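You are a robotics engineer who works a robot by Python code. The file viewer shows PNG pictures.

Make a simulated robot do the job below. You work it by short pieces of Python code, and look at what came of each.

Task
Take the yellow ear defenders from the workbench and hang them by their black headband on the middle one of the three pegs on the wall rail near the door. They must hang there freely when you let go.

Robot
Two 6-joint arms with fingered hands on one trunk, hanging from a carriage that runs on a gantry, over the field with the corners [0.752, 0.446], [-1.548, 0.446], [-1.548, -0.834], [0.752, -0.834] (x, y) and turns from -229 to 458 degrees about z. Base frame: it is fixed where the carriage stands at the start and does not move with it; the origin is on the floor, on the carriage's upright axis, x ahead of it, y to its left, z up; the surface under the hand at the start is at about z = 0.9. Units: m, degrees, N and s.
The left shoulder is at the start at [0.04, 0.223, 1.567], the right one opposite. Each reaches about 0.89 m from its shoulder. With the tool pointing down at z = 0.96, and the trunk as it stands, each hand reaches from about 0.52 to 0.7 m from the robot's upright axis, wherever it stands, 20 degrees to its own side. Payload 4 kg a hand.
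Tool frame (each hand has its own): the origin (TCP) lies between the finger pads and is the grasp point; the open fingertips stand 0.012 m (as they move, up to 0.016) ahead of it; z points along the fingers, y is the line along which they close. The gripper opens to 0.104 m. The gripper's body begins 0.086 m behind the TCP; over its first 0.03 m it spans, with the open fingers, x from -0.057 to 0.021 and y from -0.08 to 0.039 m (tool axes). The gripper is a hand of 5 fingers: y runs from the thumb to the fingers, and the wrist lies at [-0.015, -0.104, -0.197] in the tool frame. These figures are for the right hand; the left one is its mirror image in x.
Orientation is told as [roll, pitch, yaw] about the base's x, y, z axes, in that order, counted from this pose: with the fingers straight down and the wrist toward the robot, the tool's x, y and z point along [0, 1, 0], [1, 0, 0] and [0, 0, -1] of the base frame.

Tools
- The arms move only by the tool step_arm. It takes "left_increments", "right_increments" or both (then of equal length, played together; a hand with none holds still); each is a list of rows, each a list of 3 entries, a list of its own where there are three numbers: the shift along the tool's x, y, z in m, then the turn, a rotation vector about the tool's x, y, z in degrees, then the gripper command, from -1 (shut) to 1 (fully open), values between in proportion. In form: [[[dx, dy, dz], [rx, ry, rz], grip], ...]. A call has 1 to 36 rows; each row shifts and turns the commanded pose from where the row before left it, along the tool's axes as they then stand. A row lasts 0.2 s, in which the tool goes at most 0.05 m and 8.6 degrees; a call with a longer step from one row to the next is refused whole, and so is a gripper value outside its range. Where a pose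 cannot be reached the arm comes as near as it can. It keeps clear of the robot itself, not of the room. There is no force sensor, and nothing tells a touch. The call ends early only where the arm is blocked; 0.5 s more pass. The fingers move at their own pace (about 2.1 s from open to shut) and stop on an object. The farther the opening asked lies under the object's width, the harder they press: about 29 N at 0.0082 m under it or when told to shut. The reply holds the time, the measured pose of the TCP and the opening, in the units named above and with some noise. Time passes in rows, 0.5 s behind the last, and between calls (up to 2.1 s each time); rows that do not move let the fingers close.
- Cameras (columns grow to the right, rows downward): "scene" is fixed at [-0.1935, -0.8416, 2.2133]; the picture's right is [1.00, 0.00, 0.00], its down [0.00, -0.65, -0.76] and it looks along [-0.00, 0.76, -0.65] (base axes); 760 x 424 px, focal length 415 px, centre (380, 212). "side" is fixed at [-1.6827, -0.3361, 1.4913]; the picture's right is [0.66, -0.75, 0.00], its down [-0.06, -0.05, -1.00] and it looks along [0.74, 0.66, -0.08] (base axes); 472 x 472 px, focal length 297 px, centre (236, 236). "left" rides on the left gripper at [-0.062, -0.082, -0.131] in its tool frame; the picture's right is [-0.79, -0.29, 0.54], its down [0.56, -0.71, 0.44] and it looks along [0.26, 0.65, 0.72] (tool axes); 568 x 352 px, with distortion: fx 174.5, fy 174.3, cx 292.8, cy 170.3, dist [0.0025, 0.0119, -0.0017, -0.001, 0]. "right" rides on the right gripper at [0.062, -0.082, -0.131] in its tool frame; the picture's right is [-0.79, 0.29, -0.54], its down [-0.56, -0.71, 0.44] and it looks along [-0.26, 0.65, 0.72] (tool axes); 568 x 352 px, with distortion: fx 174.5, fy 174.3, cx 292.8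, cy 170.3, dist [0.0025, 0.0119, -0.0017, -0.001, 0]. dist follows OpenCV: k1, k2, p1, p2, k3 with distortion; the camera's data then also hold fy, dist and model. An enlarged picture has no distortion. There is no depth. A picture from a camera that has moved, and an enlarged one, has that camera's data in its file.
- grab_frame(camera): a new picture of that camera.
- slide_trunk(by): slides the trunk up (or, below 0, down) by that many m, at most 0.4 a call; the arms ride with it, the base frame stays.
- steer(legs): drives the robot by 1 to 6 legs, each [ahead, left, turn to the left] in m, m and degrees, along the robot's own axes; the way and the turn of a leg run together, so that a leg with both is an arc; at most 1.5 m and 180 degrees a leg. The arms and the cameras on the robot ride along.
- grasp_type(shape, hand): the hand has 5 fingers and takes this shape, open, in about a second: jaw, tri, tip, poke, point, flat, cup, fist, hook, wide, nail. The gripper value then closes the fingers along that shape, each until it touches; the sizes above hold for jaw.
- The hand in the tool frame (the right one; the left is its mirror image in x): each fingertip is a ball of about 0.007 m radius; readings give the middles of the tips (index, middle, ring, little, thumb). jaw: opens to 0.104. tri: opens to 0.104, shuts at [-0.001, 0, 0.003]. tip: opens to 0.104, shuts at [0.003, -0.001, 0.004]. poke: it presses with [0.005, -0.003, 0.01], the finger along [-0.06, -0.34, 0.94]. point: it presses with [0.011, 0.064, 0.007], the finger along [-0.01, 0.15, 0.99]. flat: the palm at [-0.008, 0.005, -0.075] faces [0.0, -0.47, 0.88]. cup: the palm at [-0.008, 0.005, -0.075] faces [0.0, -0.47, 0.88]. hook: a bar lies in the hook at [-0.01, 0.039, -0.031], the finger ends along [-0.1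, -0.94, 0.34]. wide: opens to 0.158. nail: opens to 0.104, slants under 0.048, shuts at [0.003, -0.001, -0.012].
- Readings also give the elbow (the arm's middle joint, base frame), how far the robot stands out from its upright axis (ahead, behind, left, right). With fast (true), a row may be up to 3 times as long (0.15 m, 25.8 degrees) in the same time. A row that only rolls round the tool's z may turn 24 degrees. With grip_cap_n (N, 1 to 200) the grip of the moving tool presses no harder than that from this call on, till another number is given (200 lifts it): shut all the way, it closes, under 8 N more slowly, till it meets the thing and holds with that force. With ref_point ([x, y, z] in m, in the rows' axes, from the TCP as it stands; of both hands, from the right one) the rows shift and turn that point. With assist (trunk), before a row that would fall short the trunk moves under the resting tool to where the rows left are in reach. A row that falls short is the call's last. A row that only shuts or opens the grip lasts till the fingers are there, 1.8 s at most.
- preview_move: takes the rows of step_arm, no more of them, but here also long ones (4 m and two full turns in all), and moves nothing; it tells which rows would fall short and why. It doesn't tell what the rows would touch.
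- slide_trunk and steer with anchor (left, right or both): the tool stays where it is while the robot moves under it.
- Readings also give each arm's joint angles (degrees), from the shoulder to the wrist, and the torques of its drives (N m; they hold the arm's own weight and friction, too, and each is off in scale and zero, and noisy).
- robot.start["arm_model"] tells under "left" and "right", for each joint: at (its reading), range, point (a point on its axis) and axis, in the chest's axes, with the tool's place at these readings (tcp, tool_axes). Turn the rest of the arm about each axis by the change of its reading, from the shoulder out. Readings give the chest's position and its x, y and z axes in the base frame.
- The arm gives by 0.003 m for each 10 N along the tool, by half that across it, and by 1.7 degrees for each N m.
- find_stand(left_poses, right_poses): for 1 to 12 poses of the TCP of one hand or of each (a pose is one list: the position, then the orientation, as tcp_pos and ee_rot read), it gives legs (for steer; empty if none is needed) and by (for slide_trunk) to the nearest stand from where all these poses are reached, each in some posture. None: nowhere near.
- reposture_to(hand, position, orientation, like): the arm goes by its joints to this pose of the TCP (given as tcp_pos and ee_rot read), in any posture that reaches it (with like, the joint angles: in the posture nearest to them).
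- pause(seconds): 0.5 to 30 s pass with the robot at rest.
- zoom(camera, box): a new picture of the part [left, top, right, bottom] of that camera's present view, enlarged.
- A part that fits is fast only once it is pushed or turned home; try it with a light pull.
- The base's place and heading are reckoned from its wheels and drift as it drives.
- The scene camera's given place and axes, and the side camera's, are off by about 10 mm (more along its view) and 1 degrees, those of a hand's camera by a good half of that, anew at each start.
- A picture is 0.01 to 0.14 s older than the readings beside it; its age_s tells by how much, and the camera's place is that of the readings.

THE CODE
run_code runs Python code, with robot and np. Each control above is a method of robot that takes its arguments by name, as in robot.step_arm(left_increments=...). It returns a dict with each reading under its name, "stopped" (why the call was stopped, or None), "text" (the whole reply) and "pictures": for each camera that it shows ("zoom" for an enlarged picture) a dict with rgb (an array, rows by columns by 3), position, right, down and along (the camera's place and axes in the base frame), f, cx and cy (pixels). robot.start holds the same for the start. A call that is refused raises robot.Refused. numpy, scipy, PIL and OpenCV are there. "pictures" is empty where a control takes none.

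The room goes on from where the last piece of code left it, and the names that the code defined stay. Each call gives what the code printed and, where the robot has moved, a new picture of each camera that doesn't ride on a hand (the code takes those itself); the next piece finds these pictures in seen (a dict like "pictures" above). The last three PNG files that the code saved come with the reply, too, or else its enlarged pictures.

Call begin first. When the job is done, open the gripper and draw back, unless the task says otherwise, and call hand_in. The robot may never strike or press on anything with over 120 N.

Request:
begin()

```text
The code runs in /workdir/runs/start0.
time: 0.0
left_tcp_pos: [0.4329, 0.3498, 1.1552]
left_ee_rot: [0.0, 0.0, 0.0]
left_finger_gap: 0.1036
left_shape: jaw
left_fingertips: [[-0.0107, 0.0585, 0.0023], [0.0098, 0.0592, 0.0045], [0.0311, 0.0592, 0.0], [0.0551, 0.0553, -0.0182], [-0.0005, -0.059, 0.0018]]
left_joint angles: [-7.9, 24.1, 0.0, 123.3, 17.3, -76.4, 13.4]
left_joint torques: [6.28, 6.5, 0.03, 7.03, -0.9, 0.75, 0.05]
left_elbow: [0.0275, 0.3656, 1.2516]
right_tcp_pos: [0.6337, -0.0543, 0.9792]
right_ee_rot: [-0.4, -0.2, -0.3]
right_finger_gap: 0.1037
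right_shape: jaw
right_fingertips: [[0.0116, 0.0582, 0.0032], [-0.011, 0.059, 0.0043], [-0.0314, 0.0586, 0.0], [-0.0549, 0.0549, -0.0186], [-0.0001, -0.0587, 0.0025]]
right_joint angles: [33.9, -9.2, 0.0, 39.3, 163.9, 37.2, -167.5]
right_joint torques: [17.04, -4.83, 0.88, 7.16, 0.87, -0.74, -0.03]
right_elbow: [0.2553, -0.1681, 1.3011]
trunk travel left (down, up): [-0.74, 0.06]
robot x, y, heading: [0.0024, 0.003, -0.1]
stands out: [0.71, 0.094, 0.433, 0.287]
chest position: [0.0, -0.0017, 1.5675]
chest axes: [[1.0, 0.0, 0.0], [0.0, 1.0, 0.0], [0.0, 0.0, 1.0]]
at 0 s; pictures: scene, side
```

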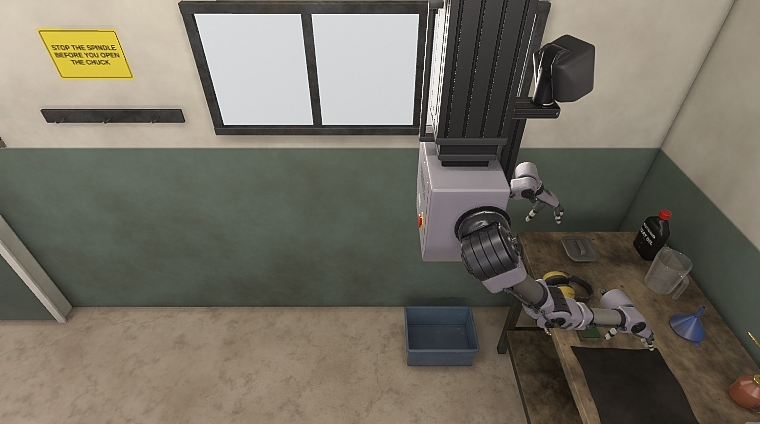

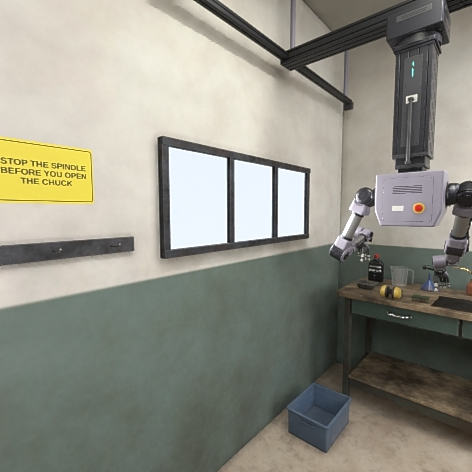

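```python
from PIL import Image
import json
def save(p,name,scale=1):
    im=Image.fromarray(np.asarray(p['rgb']).astype(np.uint8))
    if scale!=1: im=im.resize((int(im.width*scale),int(im.height*scale)),Image.LANCZOS)
    im.save(name)
print(robot.start.keys())
print(robot.start['arm_model'])
for k,p in robot.start['pictures'].items():
    print(k,{a:b for a,b in p.items() if a!='rgb'})
r=robot.grab_frame(camera='left'); pl=r['pictures']['left']; save(pl,'l.png',2)
print({a:b for a,b in pl.items() if a!='rgb'})
r=robot.grab_frame(camera='right'); pr=r['pictures']['right']; save(pr,'r.png',2)
print({a:b for a,b in pr.items() if a!='rgb'})
r=robot.zoom(camera='scene',box=[510,220,680,350]); z=r['pictures']['zoom']; save(z,'z.png')
print({a:b for a,b in z.items() if a!='rgb'}, z['rgb'].shape)
```

```text
dict_keys(['stopped', 'text', 'time', 'left_tcp_pos', 'left_ee_rot', 'left_finger_gap', 'left_shape', 'left_fingertips', 'left_joint angles', 'left_joint torques', 'left_elbow', 'right_tcp_pos', 'right_ee_rot', 'right_finger_gap', 'right_shape', 'right_fingertips', 'right_joint angles', 'right_joint torques', 'right_elbow', 'trunk travel left (down, up)', 'robot x, y, heading', 'stands out', 'chest position', 'chest axes', 'pictures', 'arm_model'])
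{'left': {'at': [-7.89, 24.13, 0.0, 123.3, 17.34, -76.41, 13.35], 'range': [[-66.0, 170.0], [-23.0, 147.0], [0.0, 0.0], [2.0, 144.0], [-164.0, 164.0], [-115.0, 115.0], [-172.0, 172.0]], 'point': [[0.04, 0.1523, 0.0], [0.04, 0.223, 0.0], [0.0271, 0.2652, -0.0933], [0.0269, 0.3637, -0.3152], [0.1288, 0.3518, -0.3027], [0.3286, 0.3656, -0.2138], [0.3617, 0.3656, -0.2578]], 'axis': [[0.0, -1.0, 0.0], [0.9905, 0.0, -0.1373], [0.0, 0.0, 0.0], [-0.0561, -0.9126, -0.4049], [-0.8967, 0.2245, -0.3816], [-0.1845, -0.973, -0.1389], [-0.6019, 0.0001, 0.7986]], 'slides': [False, False, False, False, False, False, False], 'tcp': [0.4331, 0.3505, -0.4111], 'tool_axes': [[0.0, 1.0, -0.0001], [1.0, 0.0, 0.0001], [0.0001, -0.0001, -1.0]]}, 'right': {'at': [33.93, -9.16, 0.0, 39.28, 163.86, 37.19, -167.55], 'range': [[-66.0, 170.0], [-23.0, 147.0], [0.0, 0.0], [2.0, 144.0], [-164.0, 164.0], [-115.0, 115.0], [-172.0, 172.0]], 'point': [[0.04, -0.1524, 0.0], [0.04, -0.223, 0.0], [0.0969, -0.2065, -0.0845], [0.2548, -0.1682, -0.265], [0.34, -0.153, -0.3215], [0.5294, -0.066, -0.389], [0.5626, -0.0665, -0.4329]], 'axis': [[0.0, -1.0, 0.0], [-0.8297, 0.0, -0.5582], [0.0, 0.0, 0.0], [0.0889, -0.9872, -0.1321], [0.9519, 0.1233, -0.2806], [-0.1669, 0.9764, -0.1373], [0.603, -0.0091, -0.7977]], 'slides': [False, False, False, False, False, False, False], 'tcp': [0.6342, -0.053, -0.5862], 'tool_axes': [[0.0052, 1.0, -0.0075], [1.0, -0.0052, 0.0015], [0.0015, -0.0075, -1.0]]}}
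scene {'position': array([-0.1935, -0.8416,  2.2133]), 'right': array([1.    , 0.0012, 0.    ]), 'down': array([ 0.0008, -0.6485, -0.7612]), 'along': array([-0.0009,  0.7612, -0.6485]), 'f': 415.4, 'cx': 380.0, 'cy': 212.0, 'age_s': 0.045}
right {'position': array([0.5522, 0.01  , 1.1109]), 'right': array([ 0.2832, -0.7862,  0.5493]), 'down': array([-0.7091, -0.5573, -0.4321]), 'along': array([ 0.6458, -0.2671, -0.7153]), 'f': 174.5, 'cx': 292.8, 'cy': 170.3, 'fy': 174.3, 'dist': array([ 0.0025,  0.0119, -0.0017, -0.001 ,  0.    ]), 'model': 'radial', 'age_s': 0.028}
left {'position': array([0.3504, 0.2895, 1.2862]), 'right': array([-0.2889, -0.7891, -0.5421]), 'down': array([-0.7061,  0.5579, -0.436 ]), 'along': array([ 0.6465,  0.2568, -0.7184]), 'f': 174.5, 'cx': 292.8, 'cy': 170.3, 'fy': 174.3, 'dist': array([ 0.0025,  0.0119, -0.0017, -0.001 ,  0.    ]), 'model': 'radial', 'age_s': 0.032}
side {'position': array([-1.6827, -0.3361,  1.4913]), 'right': array([ 0.6645, -0.7473,  0.    ]), 'down': array([-0.0617, -0.0548, -0.9966]), 'along': array([ 0.7448,  0.6622, -0.0825]), 'f': 296.6, 'cx': 236.0, 'cy': 236.0, 'age_s': 0.046}
{'position': array([0.3504, 0.2895, 1.2862]), 'right': array([-0.2889, -0.7891, -0.5421]), 'down': array([-0.7061,  0.5579, -0.436 ]), 'along': array([ 0.6465,  0.2568, -0.7184]), 'f': 174.5, 'cx': 292.8, 'cy': 170.3, 'fy': 174.3, 'dist': array([ 0.0025,  0.0119, -0.0017, -0.001 ,  0.    ]), 'model': 'radial', 'age_s': 0.032}
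{'position': array([0.5522, 0.01  , 1.1109]), 'right': array([ 0.2832, -0.7862,  0.5493]), 'down': array([-0.7091, -0.5573, -0.4321]), 'along': array([ 0.6458, -0.2671, -0.7153]), 'f': 174.5, 'cx': 292.8, 'cy': 170.3, 'fy': 174.3, 'dist': array([ 0.0025,  0.0119, -0.0017, -0.001 ,  0.    ]), 'model': 'radial', 'age_s': 0.028}
{'position': array([-0.1935, -0.8416,  2.2133]), 'right': array([1.    , 0.0012, 0.    ]), 'down': array([ 0.0008, -0.6485, -0.7612]), 'along': array([-0.0009,  0.7612, -0.6485]), 'f': 1354.8, 'cx': -321.2, 'cy': -26.1, 'age_s': 0.045} (424, 760, 3)
at 0 s; pictures: l.png, r.png, z.png
```

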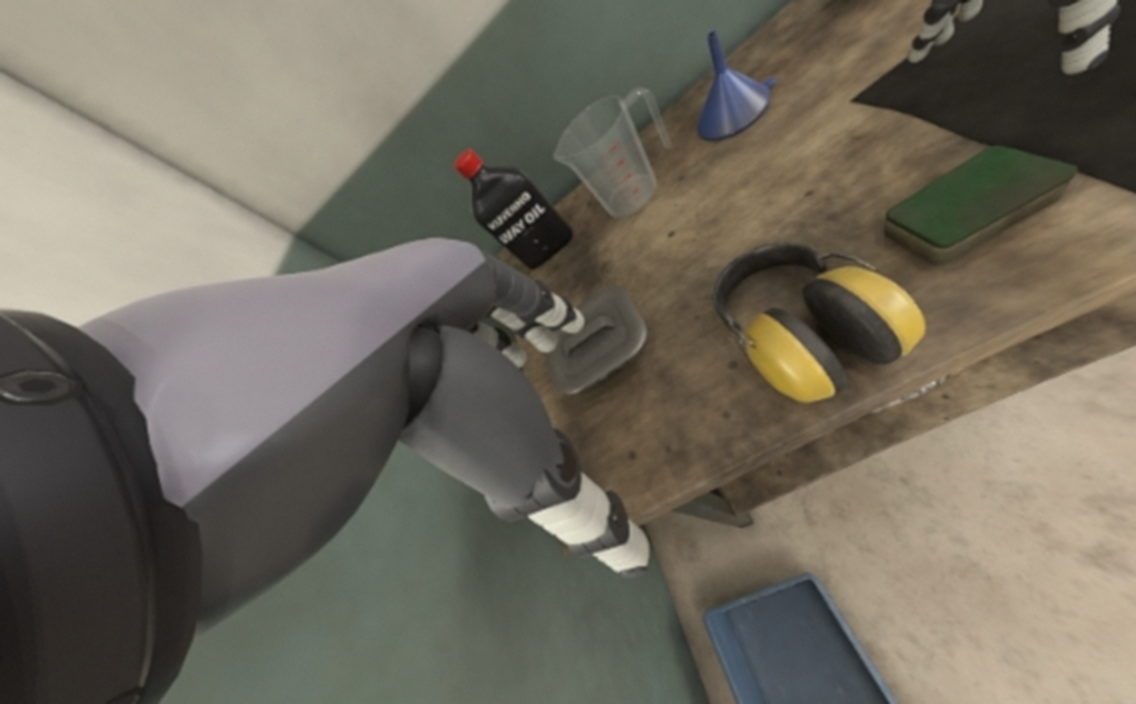

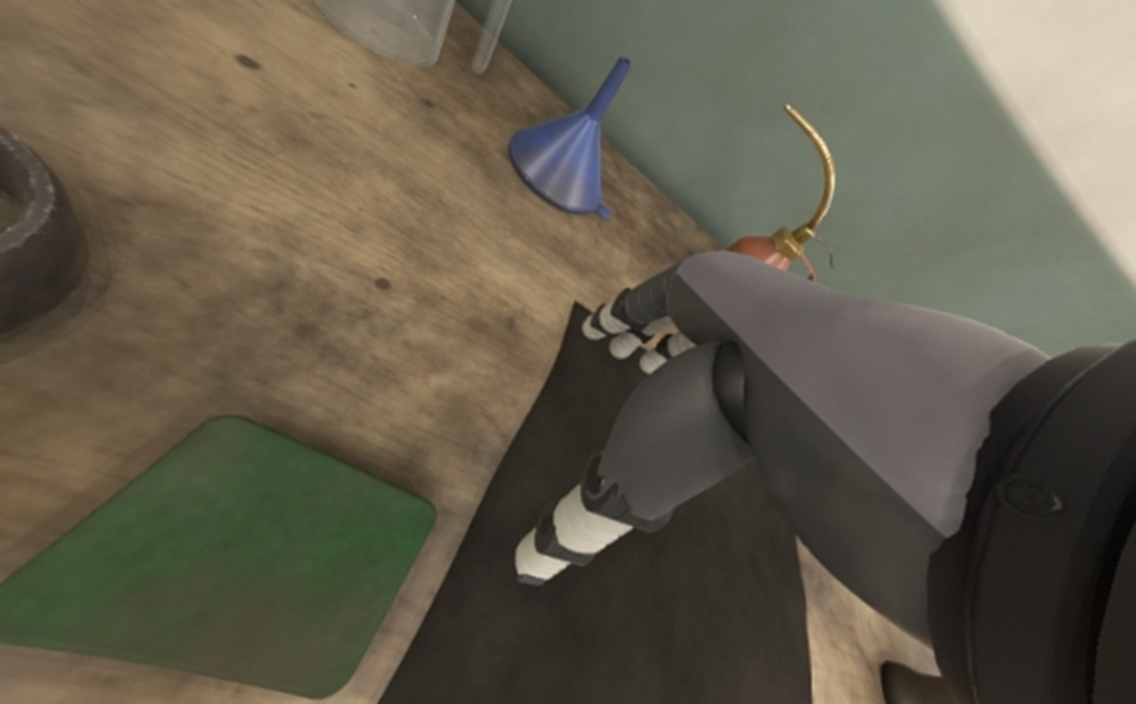

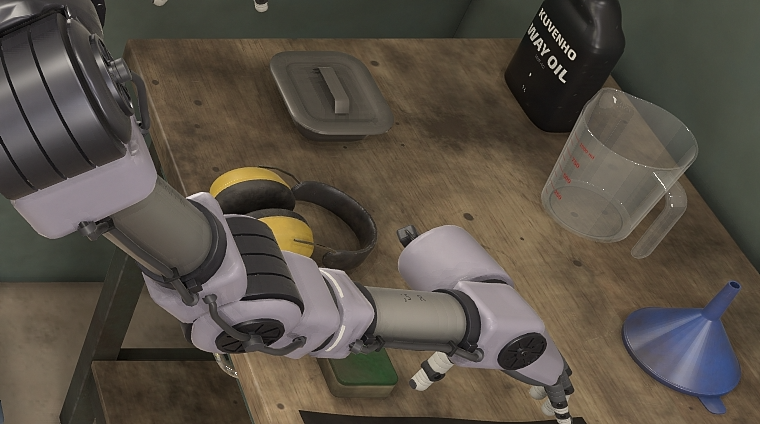

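```python
Z={}
def zoom(cam,box,name):
    r=robot.zoom(camera=cam,box=box); z=r['pictures']['zoom']; save(z,name+'.png'); Z[name]=z
    print(name,{a:b for a,b in z.items() if a in('f','cx','cy')}, z['rgb'].shape)
    return z
zoom('scene',[30,85,200,150],'rail_sc')
zoom('side',[0,190,150,310],'rail_sd')
zoom('left',[335,100,485,220],'ed_l')
```

```text
rail_sc {'f': 1857.1, 'cx': 1564.7, 'cy': 634.5} (424, 760, 3)
rail_sd {'f': 933.4, 'cx': 742.6, 'cy': 191.9} (472, 472, 3)
ed_l {'f': 510.0, 'cx': -54.0, 'cy': 205.1} (351, 568, 3)
at 0 s; pictures: rail_sc.png, rail_sd.png, ed_l.png
```

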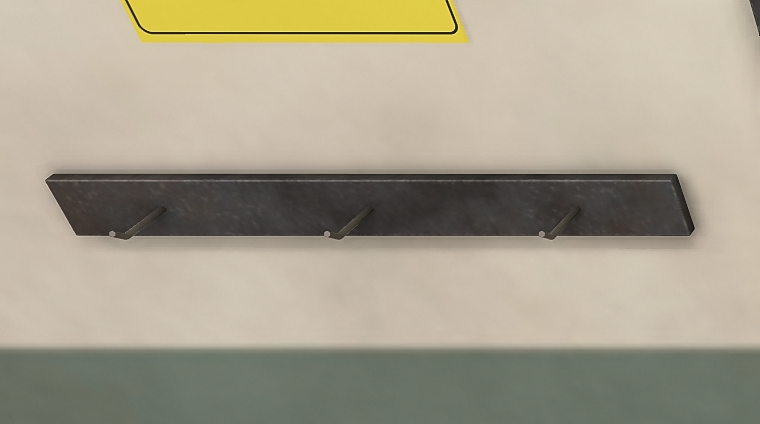

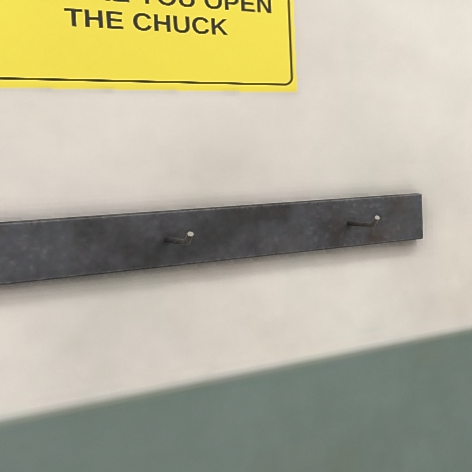

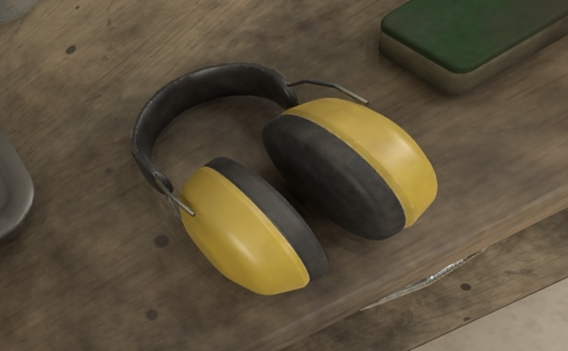

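```python
import cv2
from scipy.spatial.transform import Rotation as Rot
np.set_printoptions(precision=4,suppress=True)
def ray(p,u,v):
    if 'dist' in p and p['dist'] is not None:
        K=np.array([[p['f'],0,p['cx']],[0,p.get('fy',p['f']),p['cy']],[0,0,1.]])
        x,y=cv2.undistortPoints(np.array([[[u,v]]],float),K,np.array(p['dist'],float))[0,0]
    else:
        x=(u-p['cx'])/p['f']; y=(v-p['cy'])/p['f']
    d=np.array(p['right'])*x+np.array(p['down'])*y+np.array(p['along'])
    return np.array(p['position'],float),d/np.linalg.norm(d)
def proj(p,X):
    X=np.asarray(X,float); d=X-np.array(p['position'])
    c=np.stack([d@np.array(p['right']),d@np.array(p['down']),d@np.array(p['along'])],-1)
    if 'dist' in p and p['dist'] is not None:
        K=np.array([[p['f'],0,p['cx']],[0,p.get('fy',p['f']),p['cy']],[0,0,1.]])
        return cv2.projectPoints(c.reshape(-1,3),np.zeros(3),np.zeros(3),K,np.array(p['dist'],float))[0].reshape(X.shape[:-1]+(2,))
    return np.stack([p['cx']+p['f']*c[...,0]/c[...,2],p['cy']+p['f']*c[...,1]/c[...,2]],-1)
def tri(*obs):
    A=np.zeros((3,3));b=np.zeros(3);rs=[]
    for p,u,v in obs:
        o,d=ray(p,u,v);M=np.eye(3)-np.outer(d,d);A+=M;b+=M@o;rs.append((o,M))
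    X=np.linalg.solve(A,b)
    return X,[round(float(np.linalg.norm(M@(X-o))),4) for o,M in rs]
def onplane(p,u,v,ax,val):
    o,d=ray(p,u,v);return o+d*(val-o[ax])/d[ax]
a,b=Z['rail_sc'],Z['rail_sd']
print('mid tip',tri((a,327,234),(b,190,234)))
print('mid bend',tri((a,338,237),(b,187,242)))
print('mid root',tri((a,371,209),(b,166,239)))
print('r tip',tri((a,542,234),(b,377,217)))
print('r bend',tri((a,551,237),(b,375,224)))
print('r root',tri((a,578,209),(b,349,223)))
print('rail TR',tri((a,671,181),(b,421,194)))
print('rail BR',tri((a,690,235),(b,423,238)))
e=Z['ed_l']
for uv in [(135,140),(210,66),(285,85),(300,285),(410,222),(368,101),(193,213)]:
    print(uv,onplane(e,*uv,2,0.94))
zoom('side',[365,270,425,315],'ed_sd')
zoom('scene',[535,262,605,312],'ed_sc')
```

```text
mid tip (array([-1.35  ,  0.7187,  1.3715]), [0.0023, 0.0023])
mid bend (array([-1.3496,  0.7303,  1.3621]), [0.0023, 0.0023])
mid root (array([-1.3502,  0.792 ,  1.3594]), [0.0019, 0.0019])
r tip (array([-1.1494,  0.7187,  1.3721]), [0.0018, 0.0018])
r bend (array([-1.1477,  0.7281,  1.3633]), [0.0024, 0.0024])
r root (array([-1.1492,  0.7911,  1.3596]), [0.0022, 0.0022])
rail TR (array([-1.0507,  0.7923,  1.3889]), [0.0018, 0.0018])
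rail BR (array([-1.05  ,  0.7922,  1.3311]), [0.0023, 0.0023])
(135, 140) [0.6028 0.2467 0.94  ]
(210, 66) [0.6216 0.17   0.94  ]
(285, 85) [0.5706 0.1479 0.94  ]
(300, 285) [0.4502 0.2289 0.94  ]
(410, 222) [0.4521 0.1645 0.94  ]
(368, 101) [0.5275 0.1257 0.94  ]
(193, 213) [0.5241 0.2486 0.94  ]
ed_sd {'f': 2333.5, 'cx': -1014.8, 'cy': -208.5} (472, 472, 3)
ed_sc {'f': 3522.6, 'cx': -1231.2, 'cy': -424.0} (424, 760, 3)
at 0 s; pictures: ed_sd.png, ed_sc.png
```

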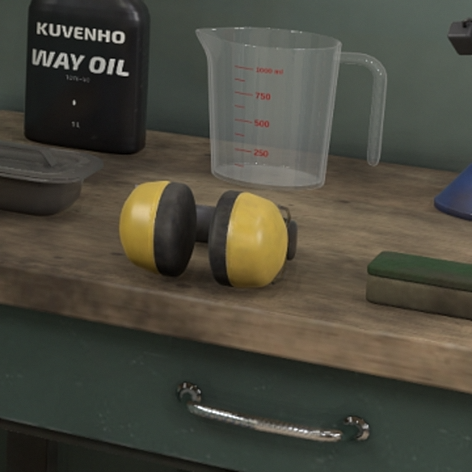

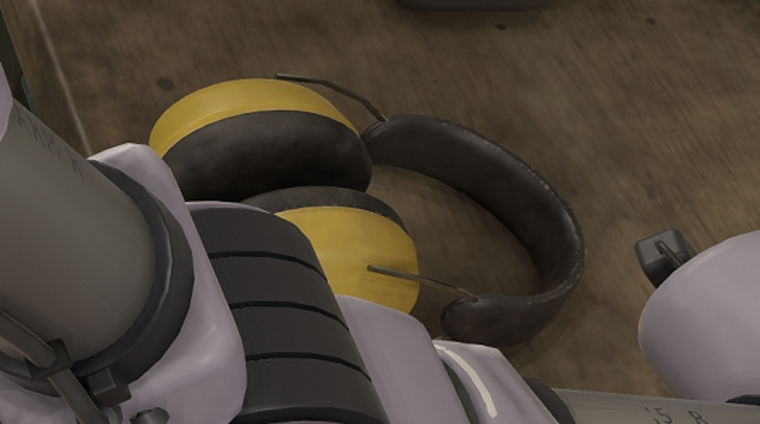

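```python
from scipy.optimize import least_squares
AM=robot.start['arm_model']
R0=np.array([[0,1,0],[1,0,0],[0,0,-1.]]).T
def rpy2R(e): return Rot.from_euler('xyz',e,degrees=True).as_matrix()@R0
def R2rpy(R): return Rot.from_matrix(R@R0.T).as_euler('xyz',degrees=True)
def fk(h,q,pts=False):
    m=AM[h];R=np.eye(3);t=np.zeros(3);P=[]
    for i in range(7):
        p=np.array(m['point'][i]);P.append(R@p+t)
        if i==2: continue
        ax=np.array(m['axis'][i]);ax=ax/np.linalg.norm(ax)
        Ri=Rot.from_rotvec(ax*np.radians(q[i]-m['at'][i])).as_matrix()
        t=R@(p-Ri@p)+t;R=R@Ri
    T=np.array(m['tool_axes']).T
    if pts: return R@np.array(m['tcp'])+t,R@T,np.array(P)
    return R@np.array(m['tcp'])+t,R@T
idx=[0,1,3,4,5,6]
def ik(h,p,R,q0):
    rg=np.array(AM[h]['range'])[idx]
    def f(x):
        q=np.zeros(7);q[idx]=x;pp,RR=fk(h,q)
        return np.r_[(pp-p)*10,Rot.from_matrix(RR@R.T).as_rotvec()]
    x0=np.clip(np.array(q0,float)[idx],rg[:,0]+.01,rg[:,1]-.01)
    s=least_squares(f,x0,bounds=(rg[:,0],rg[:,1]),max_nfev=60)
    q=np.zeros(7);q[idx]=s.x
    return q,np.linalg.norm(s.fun)
def margin(h,q):
    rg=np.array(AM[h]['range'])[idx];x=np.array(q)[idx]
    return min((x-rg[:,0]).min(),(rg[:,1]-x).min())
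def iks(h,p,R,n=8):
    rng=np.random.default_rng(0);rg=np.array(AM[h]['range']);out=[]
    for i in range(n):
        q0=AM[h]['at'] if i==0 else rg[:,0]+rng.random(7)*(rg[:,1]-rg[:,0])
        q,e=ik(h,p,R,q0)
        if e<2e-3 and not any(np.abs(q-o).max()<2 for o in out): out.append(q)
    return out
C=np.array([0,0,1.5675])
import time;t0=time.time()
for yaw in [90,-90,0]:
    for P in [(0.49,0.195,0.93),(0.4,0.195,0.93)]:
        for dz in [0,-0.15]:
            print('pick',yaw,P,dz,[np.round(q).astype(int).tolist() for q in iks('left',np.array(P)-C-[0,0,dz],rpy2R([0,0,yaw]))])
for yaw in [90,-90,0]:
    R=Rot.from_euler('y',-90,degrees=True).as_matrix()@rpy2R([0,0,yaw])
    for P in [(0.6,0.2,1.25),(0.7,0.2,1.25)]:
        print('hang',yaw,P,[np.round(q).astype(int).tolist() for q in iks('left',np.array(P)-C,R)])
print(time.time()-t0)
```

```text
pick 90 (0.49, 0.195, 0.93) 0 [[25, -16, 0, 32, -54, -74, 122]]
pick 90 (0.49, 0.195, 0.93) -0.15 [[17, -22, 0, 70, -58, -94, 96]]
pick 90 (0.4, 0.195, 0.93) 0 [[5, -20, 0, 58, -59, -77, 114]]
pick 90 (0.4, 0.195, 0.93) -0.15 []
pick -90 (0.49, 0.195, 0.93) 0 [[28, 3, 0, 45, 40, -78, -101], [31, 11, 0, 23, -130, 69, 59]]
pick -90 (0.49, 0.195, 0.93) -0.15 [[21, 4, 0, 86, 42, -103, -80], [22, 15, 0, 67, -129, 93, 85]]
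pick -90 (0.4, 0.195, 0.93) 0 [[8, 3, 0, 75, 41, -85, -95], [9, 13, 0, 56, -128, 76, 69]]
pick -90 (0.4, 0.195, 0.93) -0.15 [[5, 6, 0, 106, 45, -106, -75], [7, 19, 0, 87, -124, 94, 92]]
pick 0 (0.49, 0.195, 0.93) 0 [[3, -9, 0, 72, -12, -39, 5]]
pick 0 (0.49, 0.195, 0.93) -0.15 [[2, -14, 0, 102, -13, -67, -3]]
pick 0 (0.4, 0.195, 0.93) 0 [[-11, -11, 0, 87, -12, -39, 1]]
pick 0 (0.4, 0.195, 0.93) -0.15 [[-13, -19, 0, 117, -13, -66, -9]]
hang 90 (0.6, 0.2, 1.25) [[4, -16, 0, 79, -114, -41, -169]]
hang 90 (0.7, 0.2, 1.25) [[23, -12, 0, 54, -113, -45, -163]]
hang -90 (0.6, 0.2, 1.25) [[2, 11, 0, 110, 73, -39, -144], [4, 12, 0, 86, -78, 38, 0]]
hang -90 (0.7, 0.2, 1.25) [[19, 9, 0, 88, 77, -41, -153], [22, 8, 0, 63, -76, 41, -8]]
hang 0 (0.6, 0.2, 1.25) [[5, -9, 0, 74, -6, 47, -3]]
hang 0 (0.7, 0.2, 1.25) [[26, -7, 0, 47, -2, 55, -6]]
6.805762767791748
at 0 s; pictures: none, as the robot has not moved
```

```python
S=dict(robot.start)
GR={'left':1.0,'right':1.0}
def upd(r):
    global S
    for k,v in r.items():
        if k not in('pictures','text'): S[k]=v
    if r.get('stopped'): print('STOPPED:',r['stopped'])
    return r
def pose(h): return np.array(S[h+'_tcp_pos'],float),rpy2R(S[h+'_ee_rot'])
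def rows_to(h,p,R,grip=None,step=0.025,astep=5,start=None):
    p0,Ra=pose(h) if start is None else start
    g=GR[h] if grip is None else grip
    rv=Rot.from_matrix(Ra.T@R).as_rotvec()
    n=int(max(1,np.ceil(np.linalg.norm(p-p0)/step),np.ceil(np.degrees(np.linalg.norm(rv))/astep)))
    rows=[];Rc=Ra
    for i in range(n):
        rows.append([(Rc.T@((p-p0)/n)).tolist(),np.degrees(rv/n).tolist(),g])
        Rc=Rc@Rot.from_rotvec(rv/n).as_matrix()
    return rows
def show(h):
    print(h,'pos',S[h+'_tcp_pos'],'rot',S[h+'_ee_rot'],'gap',S[h+'_finger_gap'],'q',S[h+'_joint angles'],'base',S['robot x, y, heading'],'chest',S['chest position'])
def go(h,p=None,R=None,grip=None,step=0.025,astep=5,**kw):
    p0,Ra=pose(h)
    p=p0 if p is None else np.array(p,float); R=Ra if R is None else R
    rows=rows_to(h,p,R,grip,step,astep)
    if grip is not None: GR[h]=grip
    for i in range(0,len(rows),36):
        r=upd(robot.step_arm(**{h+'_increments':rows[i:i+36]},**kw))
        if r.get('stopped'): break
    show(h);return r
def prev(h,p,R):
    r=robot.preview_move(**{h+'_increments':rows_to(h,np.array(p,float),R,step=0.04,astep=8)[:36]});print(r['text']);return r
def grab(cam,name,scale=2):
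    r=robot.grab_frame(camera=cam);p=r['pictures'][cam];Z[name]=p;save(p,name+'.png',scale);return p
r=go('right',[0.60,-0.12,1.12])
print(r['text'])
r=upd(robot.reposture_to(hand='right',position=[0.433,-0.35,1.155],orientation=[0,0,0],like=[-7.9,24.1,0,123.3,-17.3,-76.4,-13.4]))
show('right')
zoom('scene',[525,255,615,315],'ed_sc')
```

```text
right pos [0.6308, -0.0612, 1.0012] rot [-1.4, -0.1, -0.7] gap 0.1037 q [29.9, -9.3, 0.0, 50.0, 164.2, 43.7, -169.8] base [0.0024, 0.003, -0.1] chest [0.0001, -0.0017, 1.5675]
time: 0.7
left_tcp_pos: [0.433, 0.3498, 1.1552]
left_ee_rot: [0.0, 0.0, 0.0]
left_finger_gap: 0.1036
left_shape: jaw
left_fingertips: [[-0.0107, 0.0585, 0.0023], [0.0098, 0.0592, 0.0045], [0.0311, 0.0592, 0.0], [0.0551, 0.0553, -0.0182], [-0.0005, -0.059, 0.0018]]
left_joint angles: [-7.9, 24.2, 0.0, 123.3, 17.4, -76.4, 13.4]
left_joint torques: [6.37, 6.49, 0.01, 7.02, -0.97, 0.75, 0.02]
left_elbow: [0.0275, 0.3649, 1.252]
right_tcp_pos: [0.6308, -0.0612, 1.0012]
right_ee_rot: [-1.4, -0.1, -0.7]
right_finger_gap: 0.1037
right_shape: jaw
right_fingertips: [[0.0116, 0.0582, 0.0032], [-0.011, 0.059, 0.0043], [-0.0314, 0.0586, 0.0], [-0.0549, 0.0549, -0.0186], [-0.0001, -0.0587, 0.0025]]
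right_joint angles: [29.9, -9.3, 0.0, 50.0, 164.2, 43.7, -169.8]
right_joint torques: [16.08, -5.04, 0.92, 7.4, 0.92, -0.66, -0.07]
right_elbow: [0.2353, -0.1697, 1.2883]
right hand out of reach, approached as far as the arm can: row 2 (row 2: joint 4 at its end (1 is at the shoulder); short by 0.024 m and 1.0 degrees)
right joints allow a turn about the tool's z of: [40.0, 0.0]
trunk travel left (down, up): [-0.74, 0.06]
robot x, y, heading: [0.0024, 0.003, -0.1]
stands out: [0.706, 0.094, 0.433, 0.287]
chest position: [0.0001, -0.0017, 1.5675]
chest axes: [[1.0, 0.0, 0.0001], [0.0, 1.0, 0.0], [-0.0001, 0.0, 1.0]]
right pos [0.4322, -0.3501, 1.1545] rot [0.0, -0.1, -0.1] gap 0.1038 q [-8.1, 23.9, 0.0, 123.2, 17.0, -76.1, 13.3] base [0.0024, 0.003, -0.1] chest [0.0003, -0.0005, 1.5671]
ed_sc {'f': 2935.5, 'cx': -962.7, 'cy': -303.9} (424, 760, 3)
at 5 s; pictures: scene, side, ed_sc.png
```

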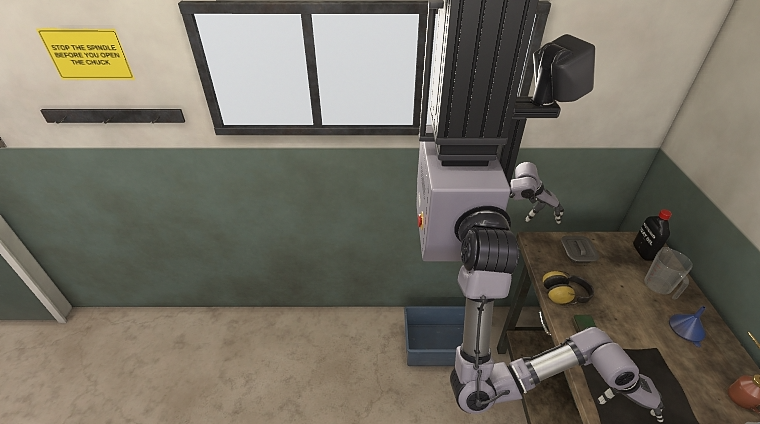

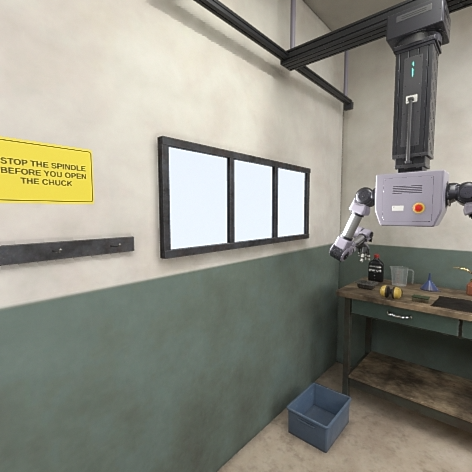

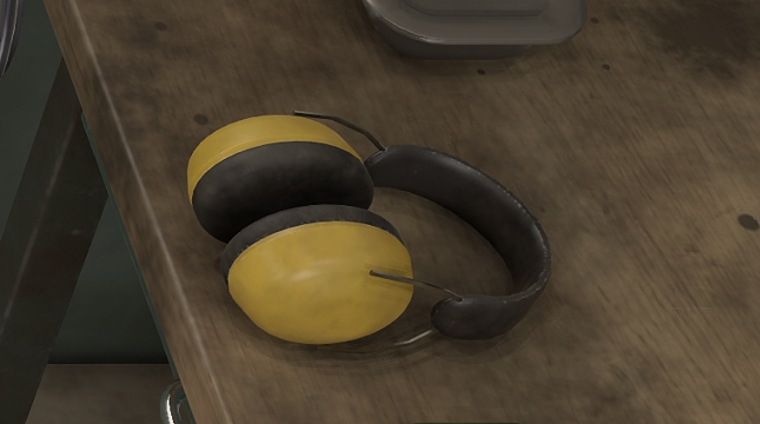

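```python
go('left',[0.58,0.30,1.08],rpy2R([0,0,0]))
p=grab('left','top1')
uv=proj(p,[0.53,0.19,0.94]);print(uv)
zoom('left',[int(uv[0]-105),int(uv[1]-75),int(uv[0]+105),int(uv[1]+75)],'top1z')
save(Z['top1z'],'top1z.png',2)
```

```text
left pos [0.5795, 0.3017, 1.0814] rot [0.0, 0.1, 0.0] gap 0.1035 q [16.6, 4.4, 0.0, 84.7, 4.7, -64.5, -0.5] base [0.0024, 0.003, -0.1] chest [0.0002, -0.0004, 1.5671]
[444.4316 227.3662]
top1z {'f': 408.6, 'cx': -56.6, 'cy': 42.7} (351, 568, 3)
at 6 s; pictures: scene, side, top1.png, top1z.png
```

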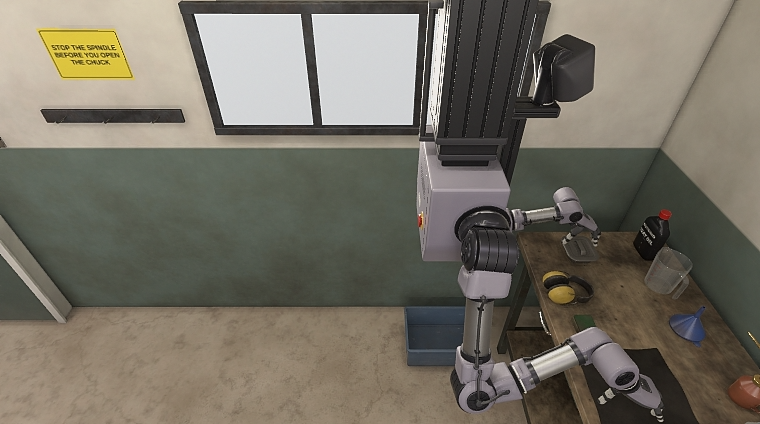

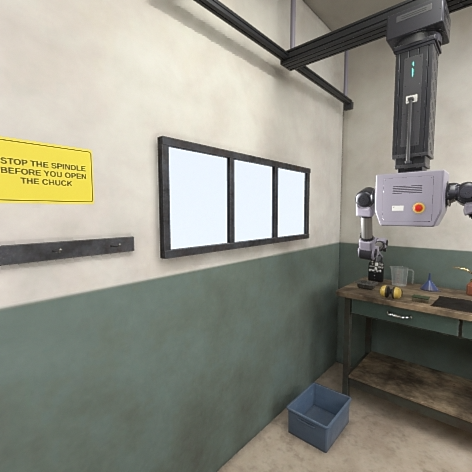

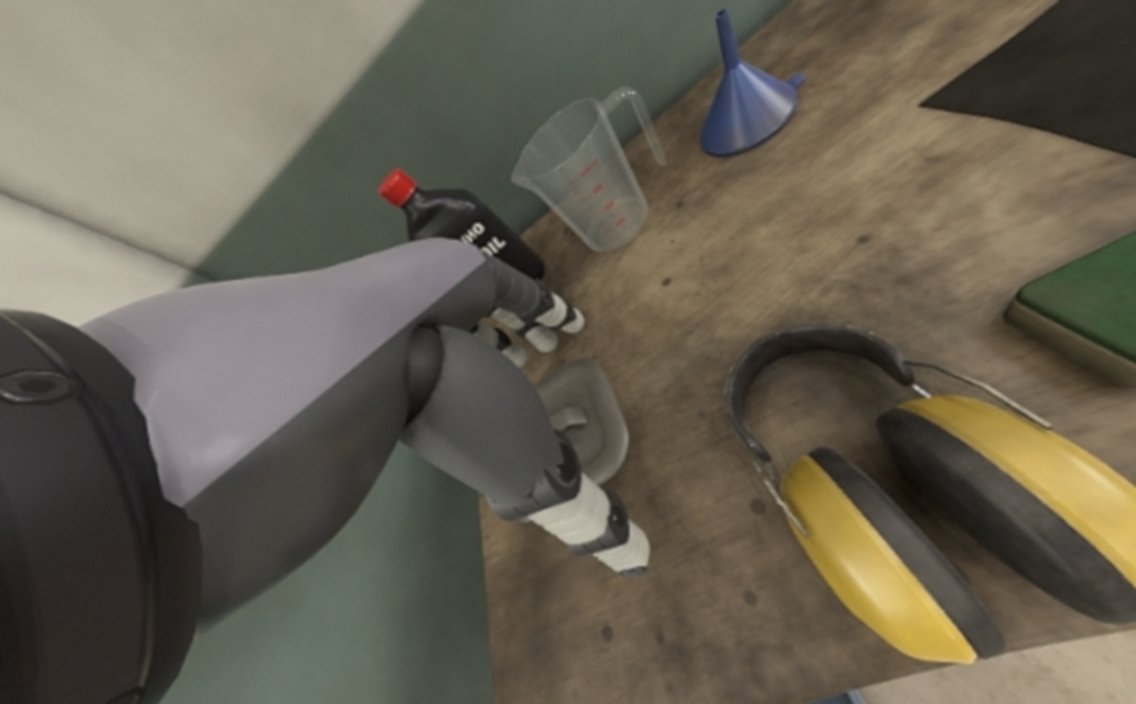

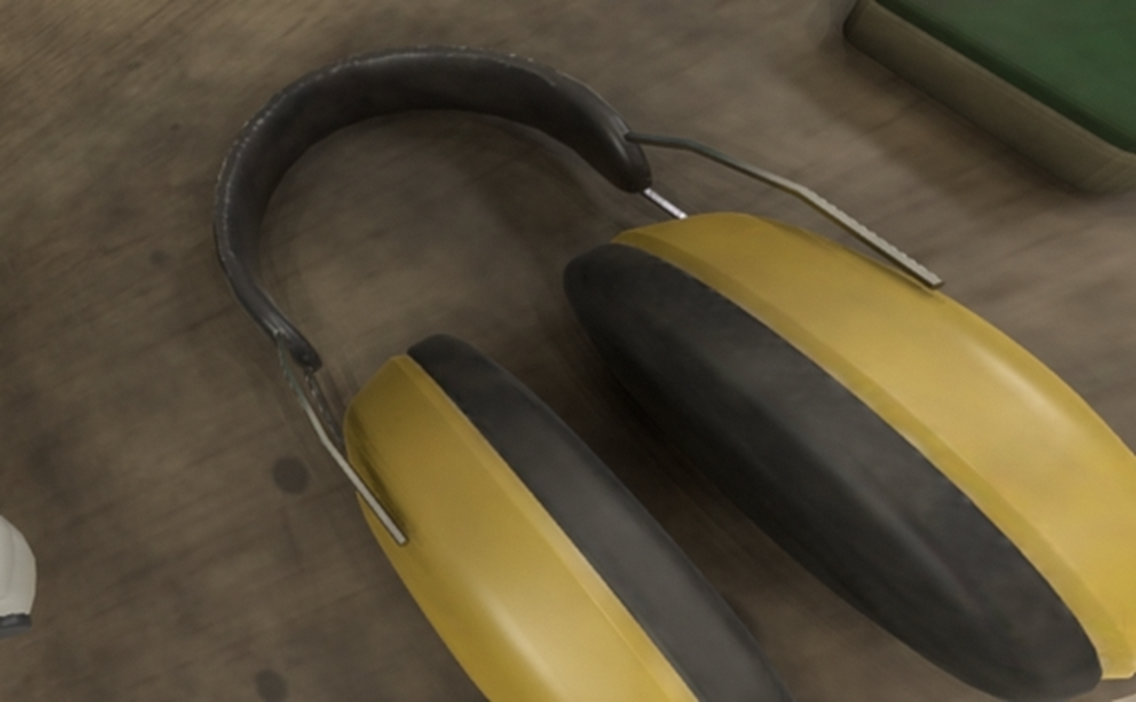

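```python
go('left',[0.53,0.26,1.10],rpy2R([0,20,0]))
p=grab('left','top2'); print(p['position'])
uv=proj(p,[0.53,0.19,0.94]);print(uv)
zoom('left',[int(uv[0]-105),int(uv[1]-85),int(uv[0]+105),int(uv[1]+85)],'top2z')
def ortho(p,z,x0=0.40,x1=0.68,y0=0.06,y1=0.32,res=0.0003,name='ortho.png'):
    xs=np.arange(x1,x0,-res);ys=np.arange(y1,y0,-res)
    X,Y=np.meshgrid(xs,ys,indexing='ij');P=np.stack([X,Y,np.full_like(X,z)],-1)
    uv=proj(p,P).astype(np.float32)
    im=cv2.remap(np.asarray(p['rgb']).astype(np.uint8),uv[...,0]-.5,uv[...,1]-.5,cv2.INTER_CUBIC)
    im=(255*(im/255.)**0.7).astype(np.uint8)
    for x in np.arange(np.ceil(x0/0.02)*0.02,x1,0.02):
        r=int((x1-x)/res);cv2.line(im,(0,r),(im.shape[1],r),(0,200,255),1);cv2.putText(im,'%.2f'%x,(0,r-2),0,0.45,(255,255,255),1)
    for y in np.arange(np.ceil(y0/0.02)*0.02,y1,0.02):
        c=int((y1-y)/res);cv2.line(im,(c,0),(c,im.shape[0]),(0,200,255),1);cv2.putText(im,'%.2f'%y,(c+2,12),0,0.45,(255,255,255),1)
    Image.fromarray(im).save(name)
save(Z['top2z'],'top2z.png',2)
ortho(Z['top2z'],0.938)
```

```text
left pos [0.5304, 0.2591, 1.0992] rot [0.0, 20.0, 0.2] gap 0.1035 q [21.7, -1.6, 0.0, 85.4, -1.6, -90.0, 0.3] base [0.0024, 0.003, -0.1] chest [0.0004, -0.0004, 1.5671]
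[0.498  0.1977 1.2503]
[365.1166 183.8018]
top2z {'f': 360.3, 'cx': 136.9, 'cy': 148.8} (351, 568, 3)
at 8 s; pictures: scene, side, top2.png, top2z.png, ortho.png
```

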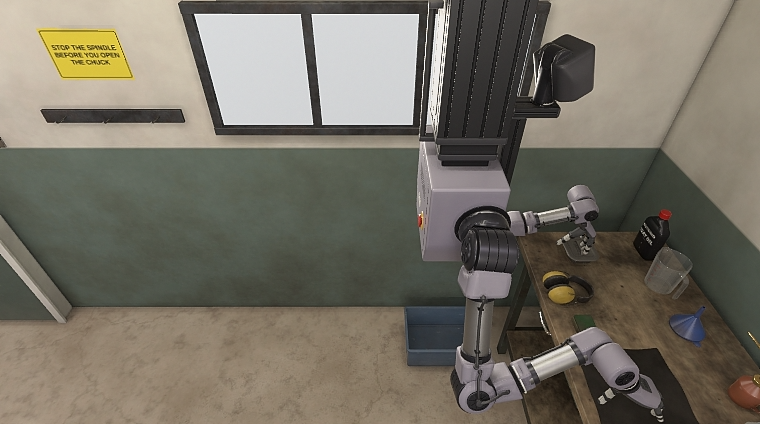

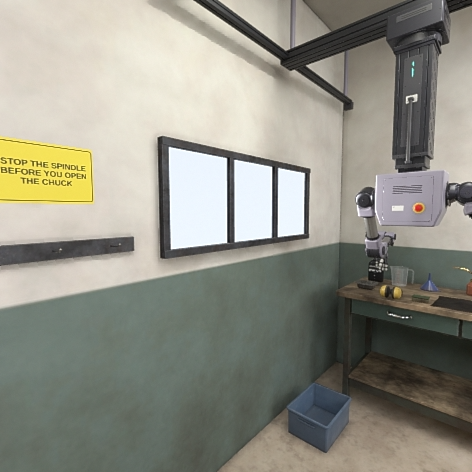

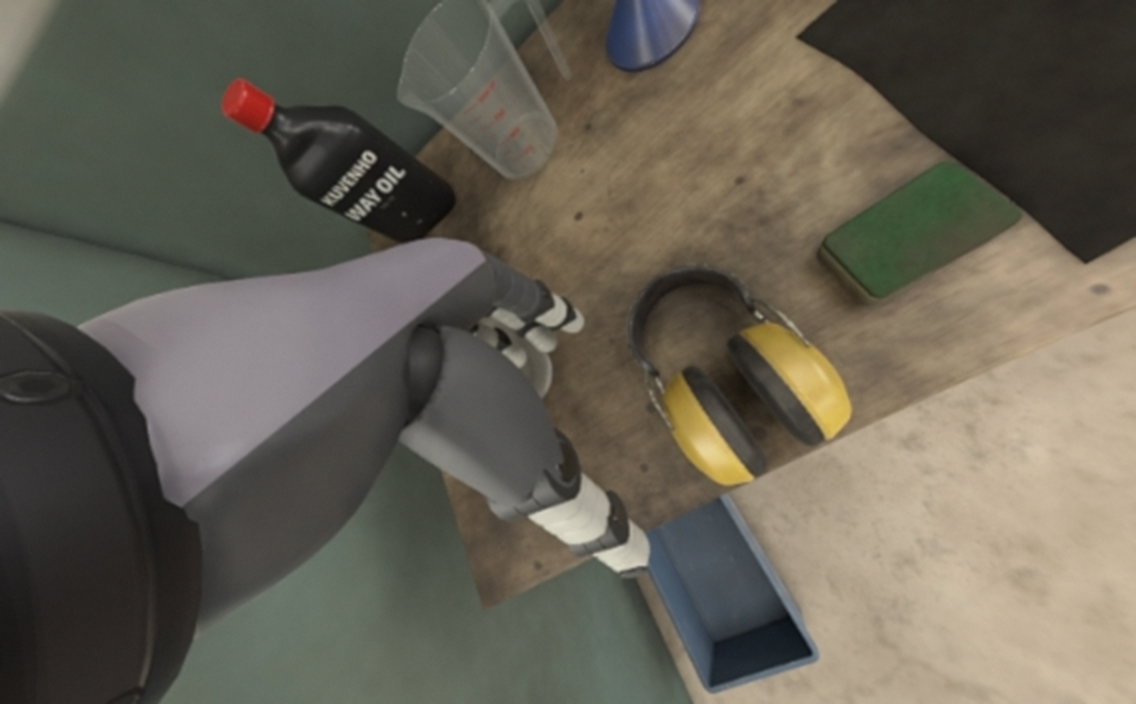

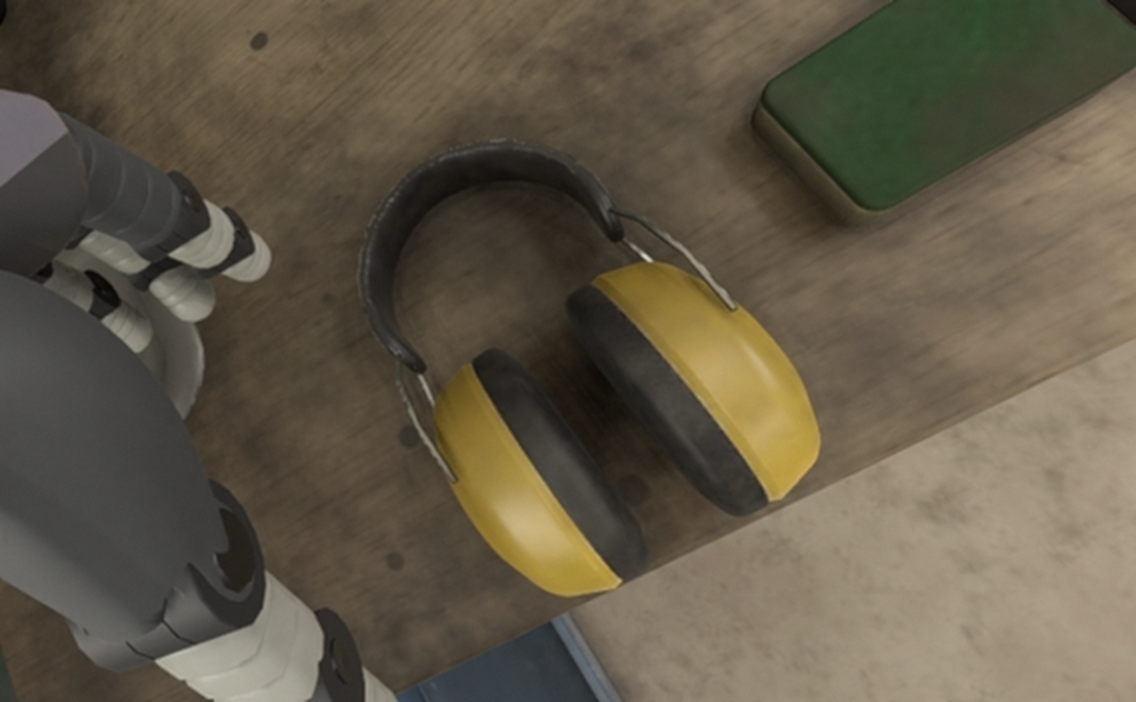

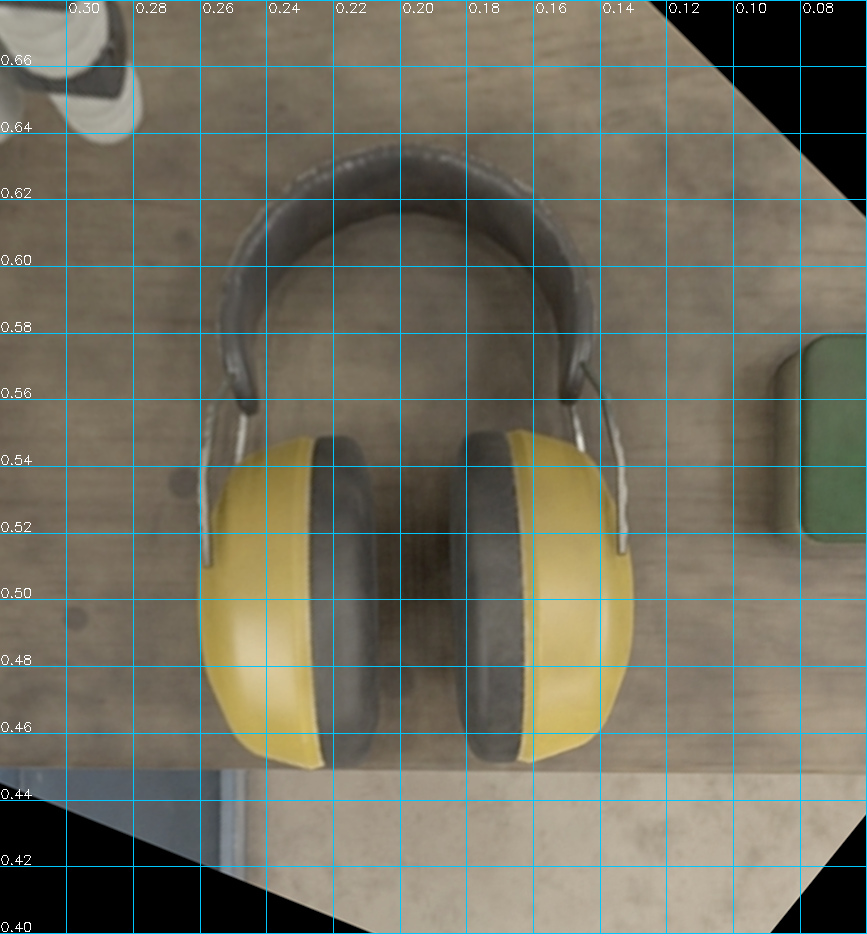

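```python
A,B,E,SC=Z['top1z'],Z['top2z'],Z['ed_l'],Z['ed_sc']
print('knot1',tri((A,290/2,475/2),(B,409/2,436/2),(E,161,241)))
print('knot2',tri((A,271/2,686/2),(B,394/2,561/2),(E,152,314)))
print('wireL end',tri((A,403/2,541/2),(B,454/2,481/2),(E,193,213)),tri((A,403/2,541/2),(B,454/2,481/2),(E,193,213),(SC,296,113)))
print('wireR end',tri((A,940/2,285/2),(B,733/2,307/2),(E,368,101)),tri((A,940/2,285/2),(B,733/2,307/2),(E,368,101),(SC,371,272)))
print('wireR start',tri((A,628/2,136/2),(B,613/2,212/2),(E,288,85)),tri((A,628/2,136/2),(B,613/2,212/2),(E,288,85),(SC,460,297)))
print('wireR low start',tri((A,646/2,192/2),(B,624/2,240/2),(SC,432,331)))
ortho(Z['ed_l'],0.938,name='o2.png')
ortho(Z['top1z'],0.938,name='o3.png')
```

```text
knot1 (array([0.5408, 0.2748, 0.8939]), [0.0005, 0.0005, 0.0002])
knot2 (array([0.4941, 0.3115, 0.8959]), [0.0006, 0.0004, 0.0004])
wireL end (array([0.5093, 0.2522, 0.9696]), [0.0004, 0.0003, 0.0002]) (array([0.508 , 0.2525, 0.9746]), [0.0009, 0.0019, 0.0011, 0.002])
wireR end (array([0.5127, 0.1398, 0.9691]), [0.0006, 0.0006, 0.0003]) (array([0.5113, 0.1421, 0.9748]), [0.0005, 0.002, 0.0014, 0.0014])
wireR start (array([0.5708, 0.1453, 0.9373]), [0.0006, 0.0009, 0.0004]) (array([0.5679, 0.1481, 0.9461]), [0.0012, 0.0017, 0.0022, 0.0012])
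wireR low start (array([0.5611, 0.1466, 0.9201]), [0.0008, 0.001, 0.0003])
at 8 s; pictures: o2.png, o3.png
```

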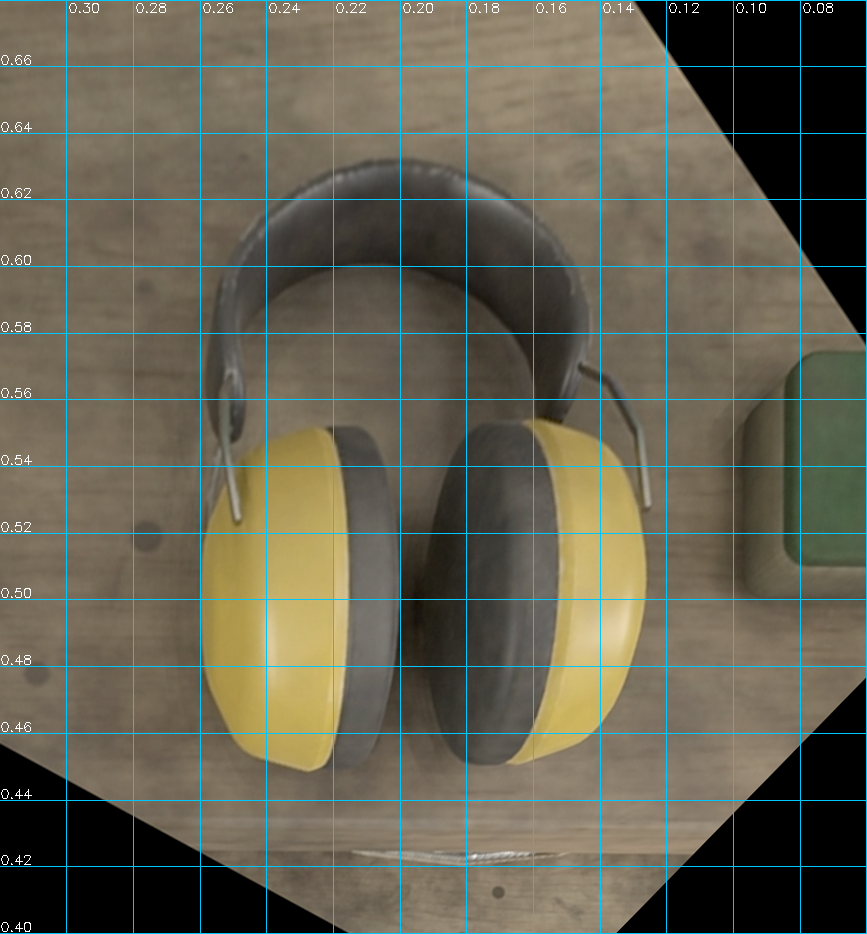

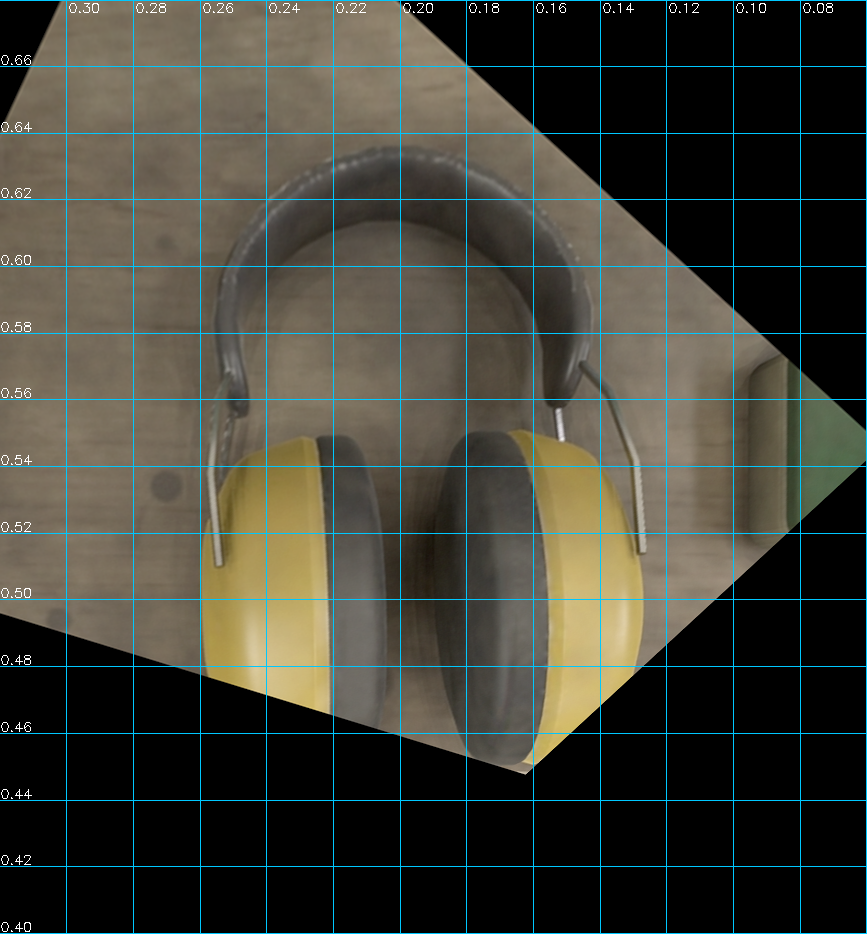

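```python
r=upd(robot.grasp_type(shape='wide',hand='left'));print(S['left_fingertips'],S['left_finger_gap'])
Rg=Rot.from_euler('z',1.5,degrees=True).as_matrix()@Rot.from_euler('y',8,degrees=True).as_matrix()@rpy2R([0,0,-90])
print(Rg,R2rpy(Rg))
Pg=np.array([0.494,0.1955,0.922])
Pa=Pg-Rg[:,2]*0.13
print(Pa,iks('left',Pa-C,Rg),iks('left',Pg-C,Rg))
prev('left',Pa,Rg)
```

```text
[[-0.0146, 0.084, -0.017], [0.0096, 0.0848, -0.0147], [0.0322, 0.081, -0.0167], [0.0589, 0.0724, -0.0336], [-0.0001, -0.0844, -0.0138]] 0.1569
[[ 0.9899  0.0262 -0.1391]
 [ 0.0259 -0.9997 -0.0036]
 [-0.1392 -0.     -0.9903]] [ -8.    0.  -88.5]
[0.5121 0.196  1.0507] [array([  30.3456,    3.289 ,    0.    ,   64.4308,   40.5491, -100.1553,
        -82.1475]), array([  32.1989,   12.6721,    0.    ,   45.3591, -133.4759,   91.5166,
         81.8738])] []
every row is in reach
left fingertips at the last pose, as now bent (base frame): [[0.503, 0.112, 1.069], [0.526, 0.112, 1.064], [0.549, 0.116, 1.062], [0.577, 0.125, 1.076], [0.512, 0.281, 1.064]]
at 9 s; pictures: scene, side
```

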